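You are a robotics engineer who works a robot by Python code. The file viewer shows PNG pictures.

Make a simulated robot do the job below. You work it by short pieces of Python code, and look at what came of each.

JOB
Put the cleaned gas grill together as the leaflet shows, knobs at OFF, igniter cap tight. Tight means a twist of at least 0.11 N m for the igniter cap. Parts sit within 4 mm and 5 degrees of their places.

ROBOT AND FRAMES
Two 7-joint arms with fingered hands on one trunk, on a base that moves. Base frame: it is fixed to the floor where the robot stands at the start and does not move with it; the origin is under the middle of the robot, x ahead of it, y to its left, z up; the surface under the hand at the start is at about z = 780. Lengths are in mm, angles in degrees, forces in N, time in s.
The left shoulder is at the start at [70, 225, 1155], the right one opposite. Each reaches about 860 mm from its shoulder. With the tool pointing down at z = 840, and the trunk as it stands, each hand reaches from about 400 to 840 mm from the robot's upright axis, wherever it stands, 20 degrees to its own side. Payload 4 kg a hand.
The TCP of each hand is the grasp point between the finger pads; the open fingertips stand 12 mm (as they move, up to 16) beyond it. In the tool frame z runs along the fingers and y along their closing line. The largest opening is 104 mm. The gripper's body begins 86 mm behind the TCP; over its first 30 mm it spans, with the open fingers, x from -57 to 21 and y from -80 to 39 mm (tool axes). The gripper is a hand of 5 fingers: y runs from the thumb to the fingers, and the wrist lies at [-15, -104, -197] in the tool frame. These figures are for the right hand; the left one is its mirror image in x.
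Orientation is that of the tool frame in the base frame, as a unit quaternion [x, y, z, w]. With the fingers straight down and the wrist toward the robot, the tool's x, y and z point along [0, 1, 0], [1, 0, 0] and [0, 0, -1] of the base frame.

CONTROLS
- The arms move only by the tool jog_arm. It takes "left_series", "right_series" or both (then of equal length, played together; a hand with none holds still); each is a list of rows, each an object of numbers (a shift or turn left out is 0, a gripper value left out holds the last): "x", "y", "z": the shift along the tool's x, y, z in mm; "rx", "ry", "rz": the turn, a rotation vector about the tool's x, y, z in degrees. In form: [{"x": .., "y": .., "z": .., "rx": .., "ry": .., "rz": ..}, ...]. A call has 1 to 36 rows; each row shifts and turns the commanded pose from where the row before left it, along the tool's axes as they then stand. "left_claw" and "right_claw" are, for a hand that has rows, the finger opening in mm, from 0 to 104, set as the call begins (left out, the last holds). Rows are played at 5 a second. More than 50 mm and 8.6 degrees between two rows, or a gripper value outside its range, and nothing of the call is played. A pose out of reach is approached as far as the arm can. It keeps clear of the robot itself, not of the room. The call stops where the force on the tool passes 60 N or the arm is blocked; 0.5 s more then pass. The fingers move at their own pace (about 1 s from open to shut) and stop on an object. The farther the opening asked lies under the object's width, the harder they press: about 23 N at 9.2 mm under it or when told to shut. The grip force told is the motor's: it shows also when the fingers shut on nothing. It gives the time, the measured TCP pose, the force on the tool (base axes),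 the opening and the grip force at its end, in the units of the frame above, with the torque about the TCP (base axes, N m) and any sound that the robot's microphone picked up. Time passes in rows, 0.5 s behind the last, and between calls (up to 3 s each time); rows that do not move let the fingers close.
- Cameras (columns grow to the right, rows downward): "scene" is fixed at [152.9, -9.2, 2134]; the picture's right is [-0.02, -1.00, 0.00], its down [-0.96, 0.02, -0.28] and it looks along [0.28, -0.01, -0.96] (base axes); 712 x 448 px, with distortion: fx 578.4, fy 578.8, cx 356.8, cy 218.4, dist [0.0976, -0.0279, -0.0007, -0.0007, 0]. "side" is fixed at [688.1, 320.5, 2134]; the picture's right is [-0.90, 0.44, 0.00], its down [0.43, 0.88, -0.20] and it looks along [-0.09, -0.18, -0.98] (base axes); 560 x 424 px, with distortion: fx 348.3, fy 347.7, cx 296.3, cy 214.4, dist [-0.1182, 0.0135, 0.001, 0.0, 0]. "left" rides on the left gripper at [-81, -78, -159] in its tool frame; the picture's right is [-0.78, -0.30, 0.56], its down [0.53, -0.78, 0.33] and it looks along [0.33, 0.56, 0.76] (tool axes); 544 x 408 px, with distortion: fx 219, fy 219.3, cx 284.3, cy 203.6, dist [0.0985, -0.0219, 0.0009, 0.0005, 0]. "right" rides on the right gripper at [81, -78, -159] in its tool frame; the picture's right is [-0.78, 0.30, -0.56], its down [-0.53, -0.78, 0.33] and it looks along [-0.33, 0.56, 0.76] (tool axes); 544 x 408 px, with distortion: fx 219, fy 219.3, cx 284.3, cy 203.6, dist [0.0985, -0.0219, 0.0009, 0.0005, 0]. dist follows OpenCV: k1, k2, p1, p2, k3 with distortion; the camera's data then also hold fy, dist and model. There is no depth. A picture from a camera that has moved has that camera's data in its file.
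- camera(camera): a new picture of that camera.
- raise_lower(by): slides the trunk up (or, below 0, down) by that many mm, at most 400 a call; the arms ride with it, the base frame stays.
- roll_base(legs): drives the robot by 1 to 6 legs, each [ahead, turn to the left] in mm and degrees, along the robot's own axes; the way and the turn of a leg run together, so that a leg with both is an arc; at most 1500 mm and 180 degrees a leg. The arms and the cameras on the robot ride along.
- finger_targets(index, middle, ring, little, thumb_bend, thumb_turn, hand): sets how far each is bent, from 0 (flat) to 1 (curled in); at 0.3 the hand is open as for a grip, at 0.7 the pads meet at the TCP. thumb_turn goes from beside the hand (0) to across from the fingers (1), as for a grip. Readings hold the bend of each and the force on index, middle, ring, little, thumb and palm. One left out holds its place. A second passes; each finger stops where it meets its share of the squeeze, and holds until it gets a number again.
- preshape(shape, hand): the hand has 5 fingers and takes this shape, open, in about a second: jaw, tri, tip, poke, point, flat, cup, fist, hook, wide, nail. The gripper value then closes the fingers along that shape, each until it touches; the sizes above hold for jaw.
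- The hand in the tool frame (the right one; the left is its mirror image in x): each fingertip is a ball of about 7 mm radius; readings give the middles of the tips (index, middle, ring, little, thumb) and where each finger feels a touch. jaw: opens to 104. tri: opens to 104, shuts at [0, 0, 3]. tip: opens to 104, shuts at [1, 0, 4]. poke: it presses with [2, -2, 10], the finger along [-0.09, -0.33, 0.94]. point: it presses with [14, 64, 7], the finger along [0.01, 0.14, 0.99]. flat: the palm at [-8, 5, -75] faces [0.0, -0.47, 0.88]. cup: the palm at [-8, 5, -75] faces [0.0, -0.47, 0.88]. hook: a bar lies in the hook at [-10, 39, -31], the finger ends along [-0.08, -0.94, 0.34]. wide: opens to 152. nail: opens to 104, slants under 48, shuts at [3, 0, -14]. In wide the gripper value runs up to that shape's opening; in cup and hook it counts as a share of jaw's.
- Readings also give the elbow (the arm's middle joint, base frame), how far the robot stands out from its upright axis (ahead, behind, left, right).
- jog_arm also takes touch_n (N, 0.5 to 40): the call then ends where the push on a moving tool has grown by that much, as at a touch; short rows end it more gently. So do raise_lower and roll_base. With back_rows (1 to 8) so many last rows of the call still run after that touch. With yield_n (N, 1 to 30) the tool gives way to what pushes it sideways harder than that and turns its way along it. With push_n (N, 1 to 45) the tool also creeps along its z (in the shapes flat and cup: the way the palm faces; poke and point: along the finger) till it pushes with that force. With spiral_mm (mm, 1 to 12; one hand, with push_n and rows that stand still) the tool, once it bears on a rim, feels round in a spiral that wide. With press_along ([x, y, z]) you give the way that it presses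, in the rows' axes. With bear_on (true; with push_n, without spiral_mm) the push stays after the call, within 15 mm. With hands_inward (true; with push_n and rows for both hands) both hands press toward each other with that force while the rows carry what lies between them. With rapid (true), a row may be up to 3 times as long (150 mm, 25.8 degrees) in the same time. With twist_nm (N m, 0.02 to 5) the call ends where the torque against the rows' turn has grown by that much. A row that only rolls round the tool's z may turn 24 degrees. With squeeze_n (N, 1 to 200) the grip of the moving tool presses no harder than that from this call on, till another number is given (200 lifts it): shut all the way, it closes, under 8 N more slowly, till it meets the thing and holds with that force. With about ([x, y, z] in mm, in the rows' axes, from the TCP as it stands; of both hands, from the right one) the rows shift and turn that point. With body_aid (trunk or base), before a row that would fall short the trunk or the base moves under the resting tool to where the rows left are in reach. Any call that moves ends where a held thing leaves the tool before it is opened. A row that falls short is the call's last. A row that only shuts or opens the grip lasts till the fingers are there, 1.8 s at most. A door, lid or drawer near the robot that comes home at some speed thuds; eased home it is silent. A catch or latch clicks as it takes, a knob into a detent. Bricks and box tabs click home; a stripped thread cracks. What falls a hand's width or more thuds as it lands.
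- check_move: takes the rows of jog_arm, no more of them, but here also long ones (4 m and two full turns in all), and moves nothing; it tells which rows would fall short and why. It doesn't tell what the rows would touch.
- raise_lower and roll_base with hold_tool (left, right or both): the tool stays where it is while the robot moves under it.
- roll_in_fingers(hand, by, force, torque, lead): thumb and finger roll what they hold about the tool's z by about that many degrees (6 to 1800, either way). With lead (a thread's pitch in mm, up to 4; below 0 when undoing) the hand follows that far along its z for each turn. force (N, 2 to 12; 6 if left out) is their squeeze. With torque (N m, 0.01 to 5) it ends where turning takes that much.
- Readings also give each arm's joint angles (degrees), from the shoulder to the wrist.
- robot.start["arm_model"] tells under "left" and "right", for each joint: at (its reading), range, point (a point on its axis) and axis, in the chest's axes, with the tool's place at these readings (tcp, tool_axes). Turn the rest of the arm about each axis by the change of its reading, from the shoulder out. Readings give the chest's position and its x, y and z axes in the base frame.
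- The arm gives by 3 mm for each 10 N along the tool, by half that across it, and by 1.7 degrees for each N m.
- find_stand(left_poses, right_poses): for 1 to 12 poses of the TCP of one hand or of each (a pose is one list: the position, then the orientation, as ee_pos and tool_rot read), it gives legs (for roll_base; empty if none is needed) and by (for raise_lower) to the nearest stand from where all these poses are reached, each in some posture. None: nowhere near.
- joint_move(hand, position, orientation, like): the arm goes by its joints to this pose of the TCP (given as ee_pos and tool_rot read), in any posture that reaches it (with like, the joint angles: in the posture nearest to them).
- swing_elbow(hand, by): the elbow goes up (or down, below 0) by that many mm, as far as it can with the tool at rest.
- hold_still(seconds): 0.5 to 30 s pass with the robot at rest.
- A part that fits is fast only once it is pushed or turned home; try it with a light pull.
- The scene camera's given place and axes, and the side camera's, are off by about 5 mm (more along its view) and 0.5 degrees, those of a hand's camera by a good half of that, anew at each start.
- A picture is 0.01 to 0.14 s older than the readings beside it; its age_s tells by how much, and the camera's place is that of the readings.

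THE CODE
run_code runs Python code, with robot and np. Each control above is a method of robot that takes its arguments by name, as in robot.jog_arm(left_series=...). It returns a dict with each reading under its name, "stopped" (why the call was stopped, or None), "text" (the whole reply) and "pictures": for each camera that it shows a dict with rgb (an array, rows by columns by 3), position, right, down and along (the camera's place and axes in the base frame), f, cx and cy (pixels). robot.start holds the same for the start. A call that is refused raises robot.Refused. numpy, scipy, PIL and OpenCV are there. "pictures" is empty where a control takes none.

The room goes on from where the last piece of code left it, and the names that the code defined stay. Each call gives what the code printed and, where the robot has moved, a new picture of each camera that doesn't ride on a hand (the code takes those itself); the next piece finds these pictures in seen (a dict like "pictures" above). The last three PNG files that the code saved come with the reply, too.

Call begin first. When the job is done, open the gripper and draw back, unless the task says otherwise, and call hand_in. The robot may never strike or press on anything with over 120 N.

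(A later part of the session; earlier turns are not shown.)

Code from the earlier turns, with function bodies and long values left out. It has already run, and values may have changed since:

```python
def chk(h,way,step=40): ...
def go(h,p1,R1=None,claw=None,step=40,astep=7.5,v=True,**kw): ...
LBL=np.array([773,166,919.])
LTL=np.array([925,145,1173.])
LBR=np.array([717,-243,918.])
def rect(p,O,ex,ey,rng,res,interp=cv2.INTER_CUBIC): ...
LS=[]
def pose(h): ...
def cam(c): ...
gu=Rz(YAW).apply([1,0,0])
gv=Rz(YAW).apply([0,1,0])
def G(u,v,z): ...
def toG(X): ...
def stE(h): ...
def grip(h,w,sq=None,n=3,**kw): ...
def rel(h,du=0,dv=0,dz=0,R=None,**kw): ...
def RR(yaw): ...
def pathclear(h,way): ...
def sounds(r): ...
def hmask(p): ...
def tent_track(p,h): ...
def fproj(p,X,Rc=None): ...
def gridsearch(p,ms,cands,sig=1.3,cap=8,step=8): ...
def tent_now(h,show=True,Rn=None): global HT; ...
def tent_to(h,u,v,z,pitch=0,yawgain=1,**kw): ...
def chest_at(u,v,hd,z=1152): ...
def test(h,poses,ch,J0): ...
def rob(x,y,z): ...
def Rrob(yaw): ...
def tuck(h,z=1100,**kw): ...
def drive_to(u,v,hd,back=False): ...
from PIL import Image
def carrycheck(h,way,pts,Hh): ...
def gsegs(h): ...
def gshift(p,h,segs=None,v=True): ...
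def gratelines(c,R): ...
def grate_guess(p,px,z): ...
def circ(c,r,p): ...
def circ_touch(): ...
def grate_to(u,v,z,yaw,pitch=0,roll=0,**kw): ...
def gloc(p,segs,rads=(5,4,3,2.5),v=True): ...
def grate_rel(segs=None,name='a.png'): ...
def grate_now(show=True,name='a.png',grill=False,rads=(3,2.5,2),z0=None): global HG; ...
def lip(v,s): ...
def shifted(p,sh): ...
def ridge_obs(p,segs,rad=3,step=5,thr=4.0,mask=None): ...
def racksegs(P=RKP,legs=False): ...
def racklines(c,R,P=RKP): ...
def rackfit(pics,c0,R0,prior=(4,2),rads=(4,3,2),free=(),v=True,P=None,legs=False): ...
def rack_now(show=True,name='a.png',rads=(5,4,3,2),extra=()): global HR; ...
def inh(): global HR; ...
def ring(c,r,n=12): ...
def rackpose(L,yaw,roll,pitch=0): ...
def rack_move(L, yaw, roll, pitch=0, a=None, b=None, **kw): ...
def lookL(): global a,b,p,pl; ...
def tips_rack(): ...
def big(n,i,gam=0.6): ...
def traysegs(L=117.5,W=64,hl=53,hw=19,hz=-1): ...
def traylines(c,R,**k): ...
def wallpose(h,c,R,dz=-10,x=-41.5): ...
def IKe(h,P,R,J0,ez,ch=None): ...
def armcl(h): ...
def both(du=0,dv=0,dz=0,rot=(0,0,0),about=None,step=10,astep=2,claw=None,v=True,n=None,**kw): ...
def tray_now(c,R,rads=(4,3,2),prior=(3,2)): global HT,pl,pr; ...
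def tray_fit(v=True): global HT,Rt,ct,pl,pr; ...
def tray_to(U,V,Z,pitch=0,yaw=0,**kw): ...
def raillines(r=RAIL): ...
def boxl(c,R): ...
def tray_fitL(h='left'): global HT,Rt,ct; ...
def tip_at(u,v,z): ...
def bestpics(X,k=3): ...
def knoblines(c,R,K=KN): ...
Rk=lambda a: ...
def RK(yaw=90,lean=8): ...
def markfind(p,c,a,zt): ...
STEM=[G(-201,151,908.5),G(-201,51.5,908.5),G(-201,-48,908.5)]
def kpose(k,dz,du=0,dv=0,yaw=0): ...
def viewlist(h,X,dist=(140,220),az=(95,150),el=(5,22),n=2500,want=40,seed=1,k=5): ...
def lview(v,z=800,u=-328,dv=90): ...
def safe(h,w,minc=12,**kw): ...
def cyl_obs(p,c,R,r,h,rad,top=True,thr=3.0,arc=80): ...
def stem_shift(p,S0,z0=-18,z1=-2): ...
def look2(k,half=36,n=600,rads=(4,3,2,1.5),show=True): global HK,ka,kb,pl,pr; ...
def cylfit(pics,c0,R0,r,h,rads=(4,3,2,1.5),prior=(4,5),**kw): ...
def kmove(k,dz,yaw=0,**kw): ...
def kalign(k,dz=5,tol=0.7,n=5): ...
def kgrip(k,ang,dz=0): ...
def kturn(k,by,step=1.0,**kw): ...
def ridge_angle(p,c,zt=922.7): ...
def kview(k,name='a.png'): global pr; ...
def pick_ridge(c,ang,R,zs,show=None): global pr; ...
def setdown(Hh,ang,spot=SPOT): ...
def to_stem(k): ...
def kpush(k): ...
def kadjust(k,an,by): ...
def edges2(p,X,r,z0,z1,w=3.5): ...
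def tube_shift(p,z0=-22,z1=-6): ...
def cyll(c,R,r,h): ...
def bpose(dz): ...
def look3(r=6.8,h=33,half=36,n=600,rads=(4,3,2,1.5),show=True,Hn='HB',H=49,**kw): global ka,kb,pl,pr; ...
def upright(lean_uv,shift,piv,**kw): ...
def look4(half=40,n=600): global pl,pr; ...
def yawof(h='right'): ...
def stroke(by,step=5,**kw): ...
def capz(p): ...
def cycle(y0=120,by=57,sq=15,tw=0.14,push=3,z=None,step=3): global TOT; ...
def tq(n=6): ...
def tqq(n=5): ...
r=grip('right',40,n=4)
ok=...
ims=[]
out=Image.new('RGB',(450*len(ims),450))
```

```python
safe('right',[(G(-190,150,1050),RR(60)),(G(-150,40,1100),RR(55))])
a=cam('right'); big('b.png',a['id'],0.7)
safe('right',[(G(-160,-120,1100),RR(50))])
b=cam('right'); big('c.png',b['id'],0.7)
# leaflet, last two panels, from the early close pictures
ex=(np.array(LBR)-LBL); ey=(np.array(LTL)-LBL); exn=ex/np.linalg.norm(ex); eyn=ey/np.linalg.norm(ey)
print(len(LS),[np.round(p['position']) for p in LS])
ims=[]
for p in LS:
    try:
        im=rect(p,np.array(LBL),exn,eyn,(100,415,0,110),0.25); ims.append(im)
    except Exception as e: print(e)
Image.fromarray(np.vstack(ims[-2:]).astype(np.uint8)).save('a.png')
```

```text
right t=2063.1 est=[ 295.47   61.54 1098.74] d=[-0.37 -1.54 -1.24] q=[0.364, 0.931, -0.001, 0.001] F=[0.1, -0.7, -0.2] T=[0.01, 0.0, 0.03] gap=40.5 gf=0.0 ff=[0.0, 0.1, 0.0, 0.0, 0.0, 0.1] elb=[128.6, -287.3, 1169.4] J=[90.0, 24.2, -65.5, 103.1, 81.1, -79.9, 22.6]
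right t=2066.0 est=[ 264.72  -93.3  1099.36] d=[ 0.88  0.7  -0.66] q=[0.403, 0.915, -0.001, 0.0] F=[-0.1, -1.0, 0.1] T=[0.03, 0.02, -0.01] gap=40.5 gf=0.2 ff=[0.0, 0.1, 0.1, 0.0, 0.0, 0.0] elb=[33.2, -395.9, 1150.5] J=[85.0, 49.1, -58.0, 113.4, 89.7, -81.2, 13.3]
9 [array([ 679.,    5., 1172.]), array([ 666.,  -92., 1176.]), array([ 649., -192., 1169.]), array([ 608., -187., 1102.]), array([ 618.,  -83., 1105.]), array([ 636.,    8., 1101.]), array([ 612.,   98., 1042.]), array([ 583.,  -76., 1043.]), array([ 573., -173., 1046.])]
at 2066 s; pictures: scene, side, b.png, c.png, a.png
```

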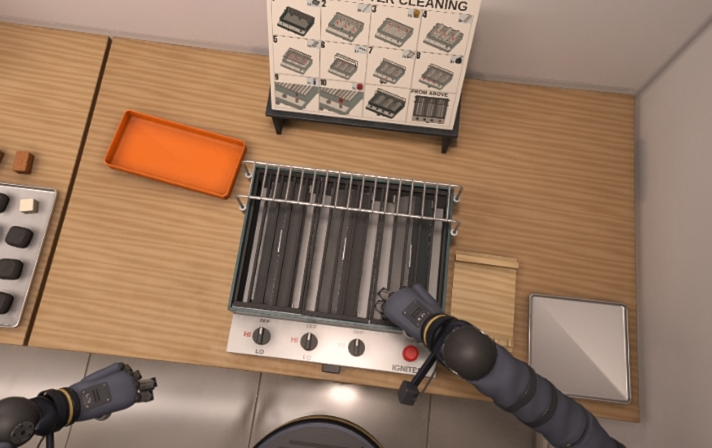

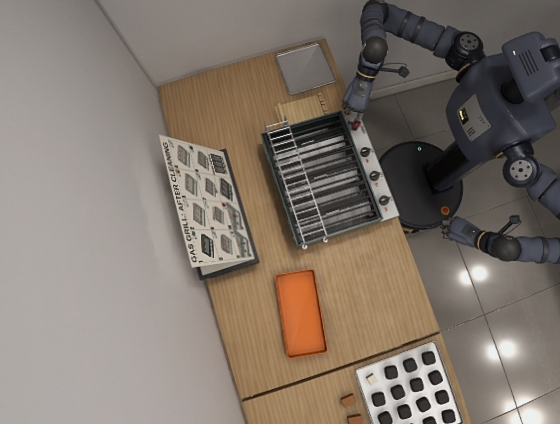

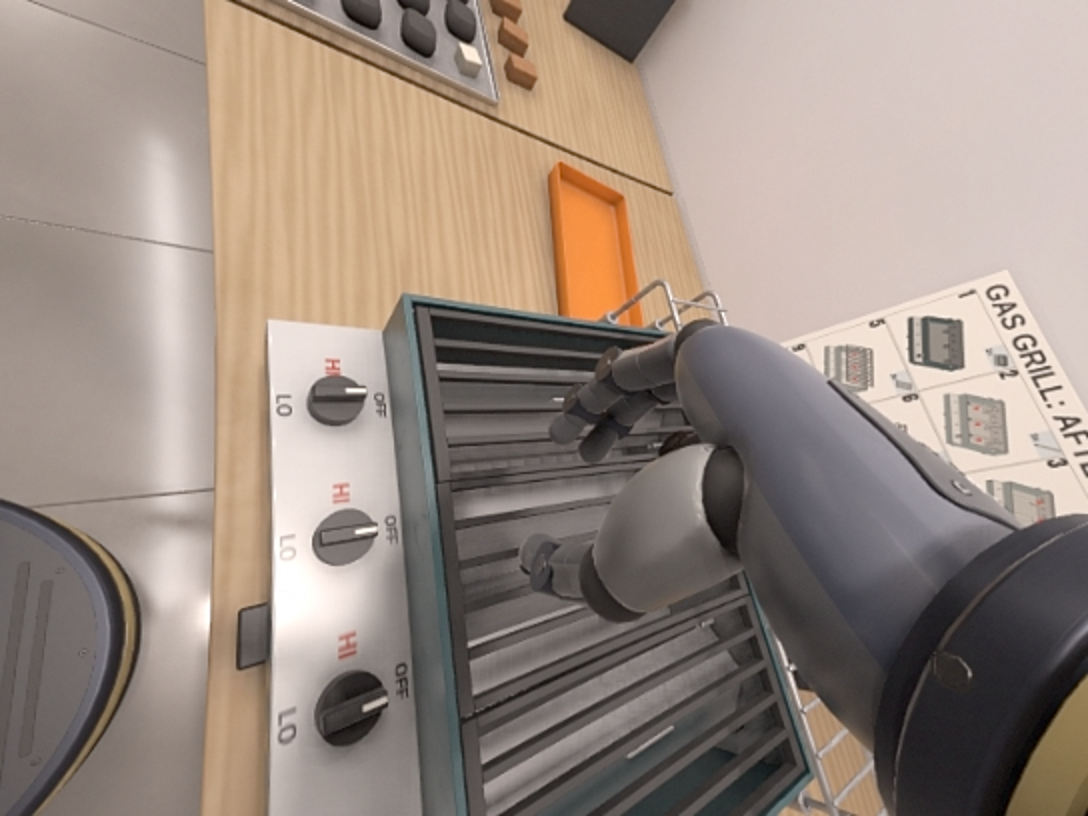

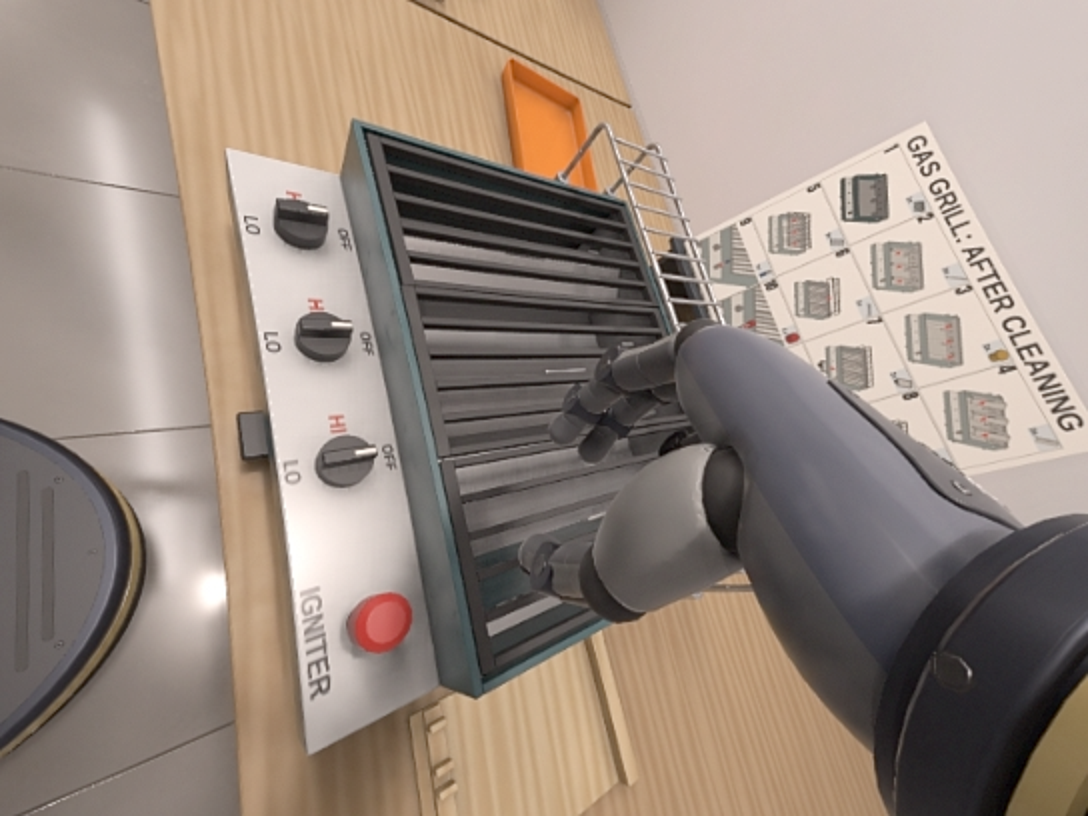

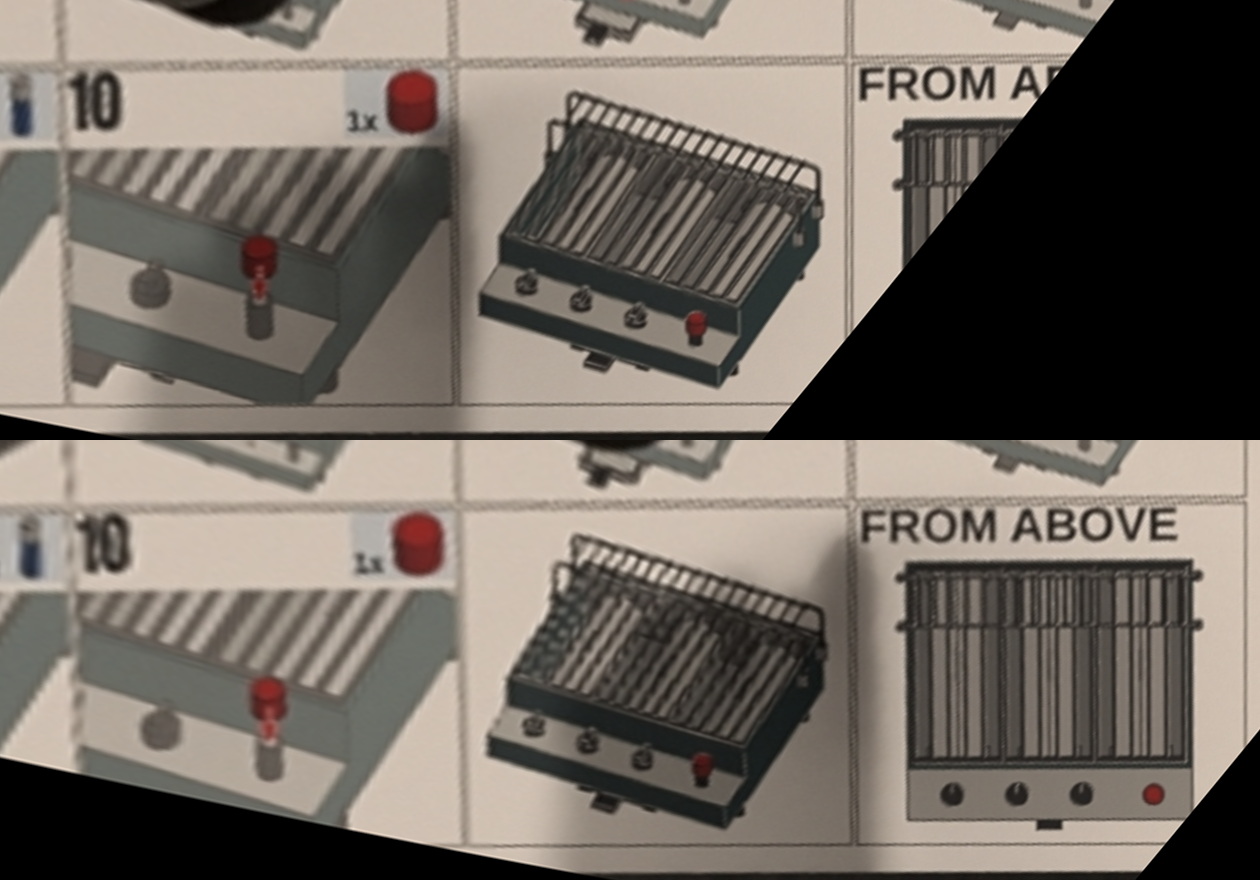

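```python
safe('right',[(G(-260,-230,1090),RR(50)),(G(-330,-330,1060),RR(50))])
grip('right',80,sq=200,n=4); grip('left',80,n=4)
s=cam('scene'); s0=robot.start['pictures']['scene']['rgb']
im=np.vstack([np.asarray(s0),np.asarray(s['rgb'])])
Image.fromarray(im).resize((1068,1344),Image.BICUBIC).save('a.png')
print(toG(pose('right')[0]),toG(pose('left')[0]))
```

```text
right t=2069.7 est=[  65.85 -279.83 1061.87] d=[-0.55 -1.07  1.53] q=[0.403, 0.915, -0.001, 0.0] F=[-0.1, -0.7, 0.0] T=[-0.02, 0.02, -0.01] gap=40.5 gf=0.0 ff=[0.1, 0.0, 0.1, 0.0, 0.1, 0.0] elb=[-294.5, -424.0, 1185.6] J=[77.2, 110.2, -57.2, 130.8, 124.0, -69.5, -28.1]
right t=2071.6 est=[  65.85 -279.83 1061.87] d=[-0.65 -0.97  1.63] q=[0.403, 0.915, -0.001, 0.0] F=[-0.3, -0.2, 0.3] T=[0.01, 0.0, -0.01] gap=80.0 gf=0.2 ff=[0.1, 0.1, 0.1, 0.0, 0.1, 0.1] elb=[-294.5, -424.0, 1185.6] J=[77.2, 110.1, -57.2, 130.8, 124.0, -69.5, -28.1]
   tips [[8.1, 46.8, 4.3], [-8.6, 46.9, 4.0], [-25.1, -7.5, -56.0], [-36.5, -7.7, -62.2], [0.0, -48.4, 2.8]]
left t=2073.7 est=[ 148.12  386.03 1019.77] d=[-0.92 -0.33 -0.17] q=[0.981, 0.194, 0.002, 0.001] F=[0.1, -0.2, -0.2] T=[-0.01, 0.02, 0.0] gap=79.7 gf=0.0 ff=[0.0, 0.0, 0.0, 0.0, 0.0, 0.0] elb=[-153.1, 625.3, 1260.5] J=[49.5, 118.8, -47.9, 135.5, 133.7, -52.8, -48.5]
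   tips [[-7.9, 47.8, 3.9], [7.6, 46.0, 4.1], [25.5, -6.6, -54.7], [36.5, -8.2, -61.8], [0.8, -47.7, 3.8]]
[-330.49 -331.39 1061.87] [-340.87  339.45 1019.77]
at 2074 s; pictures: scene, side, a.png
```

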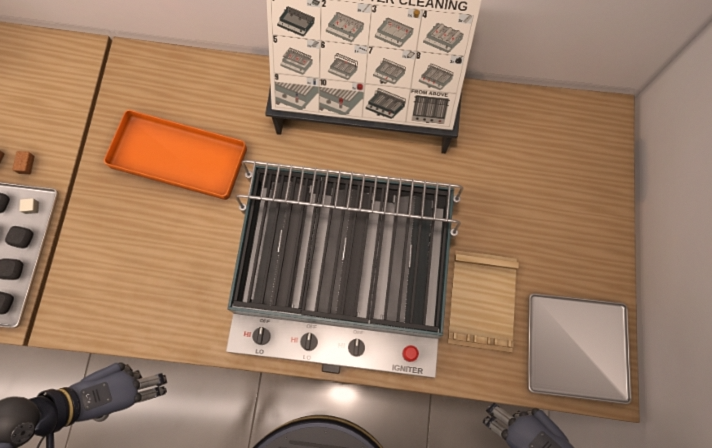

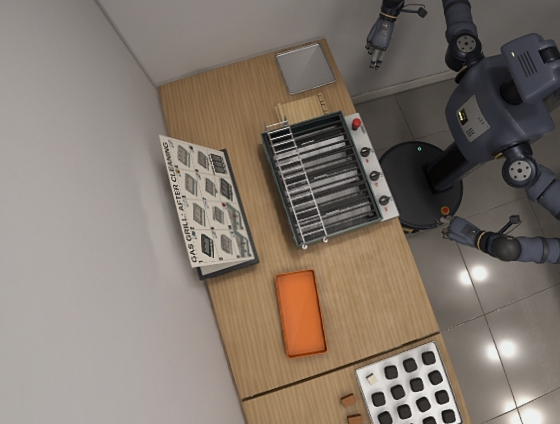

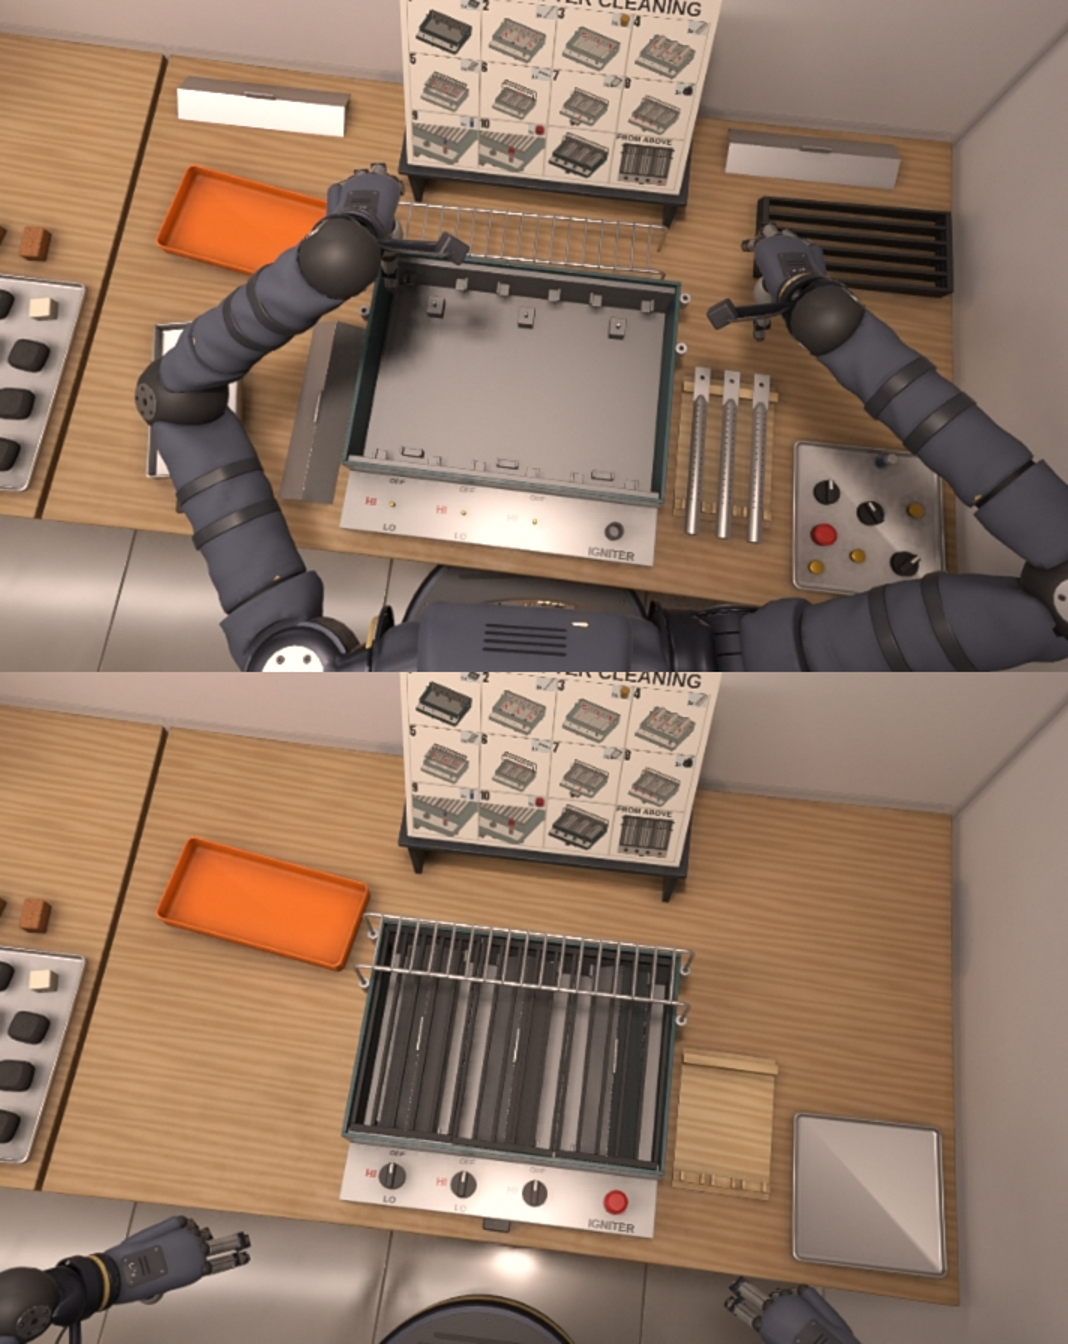

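Request:
hand_in()

```text
Handed in.
```

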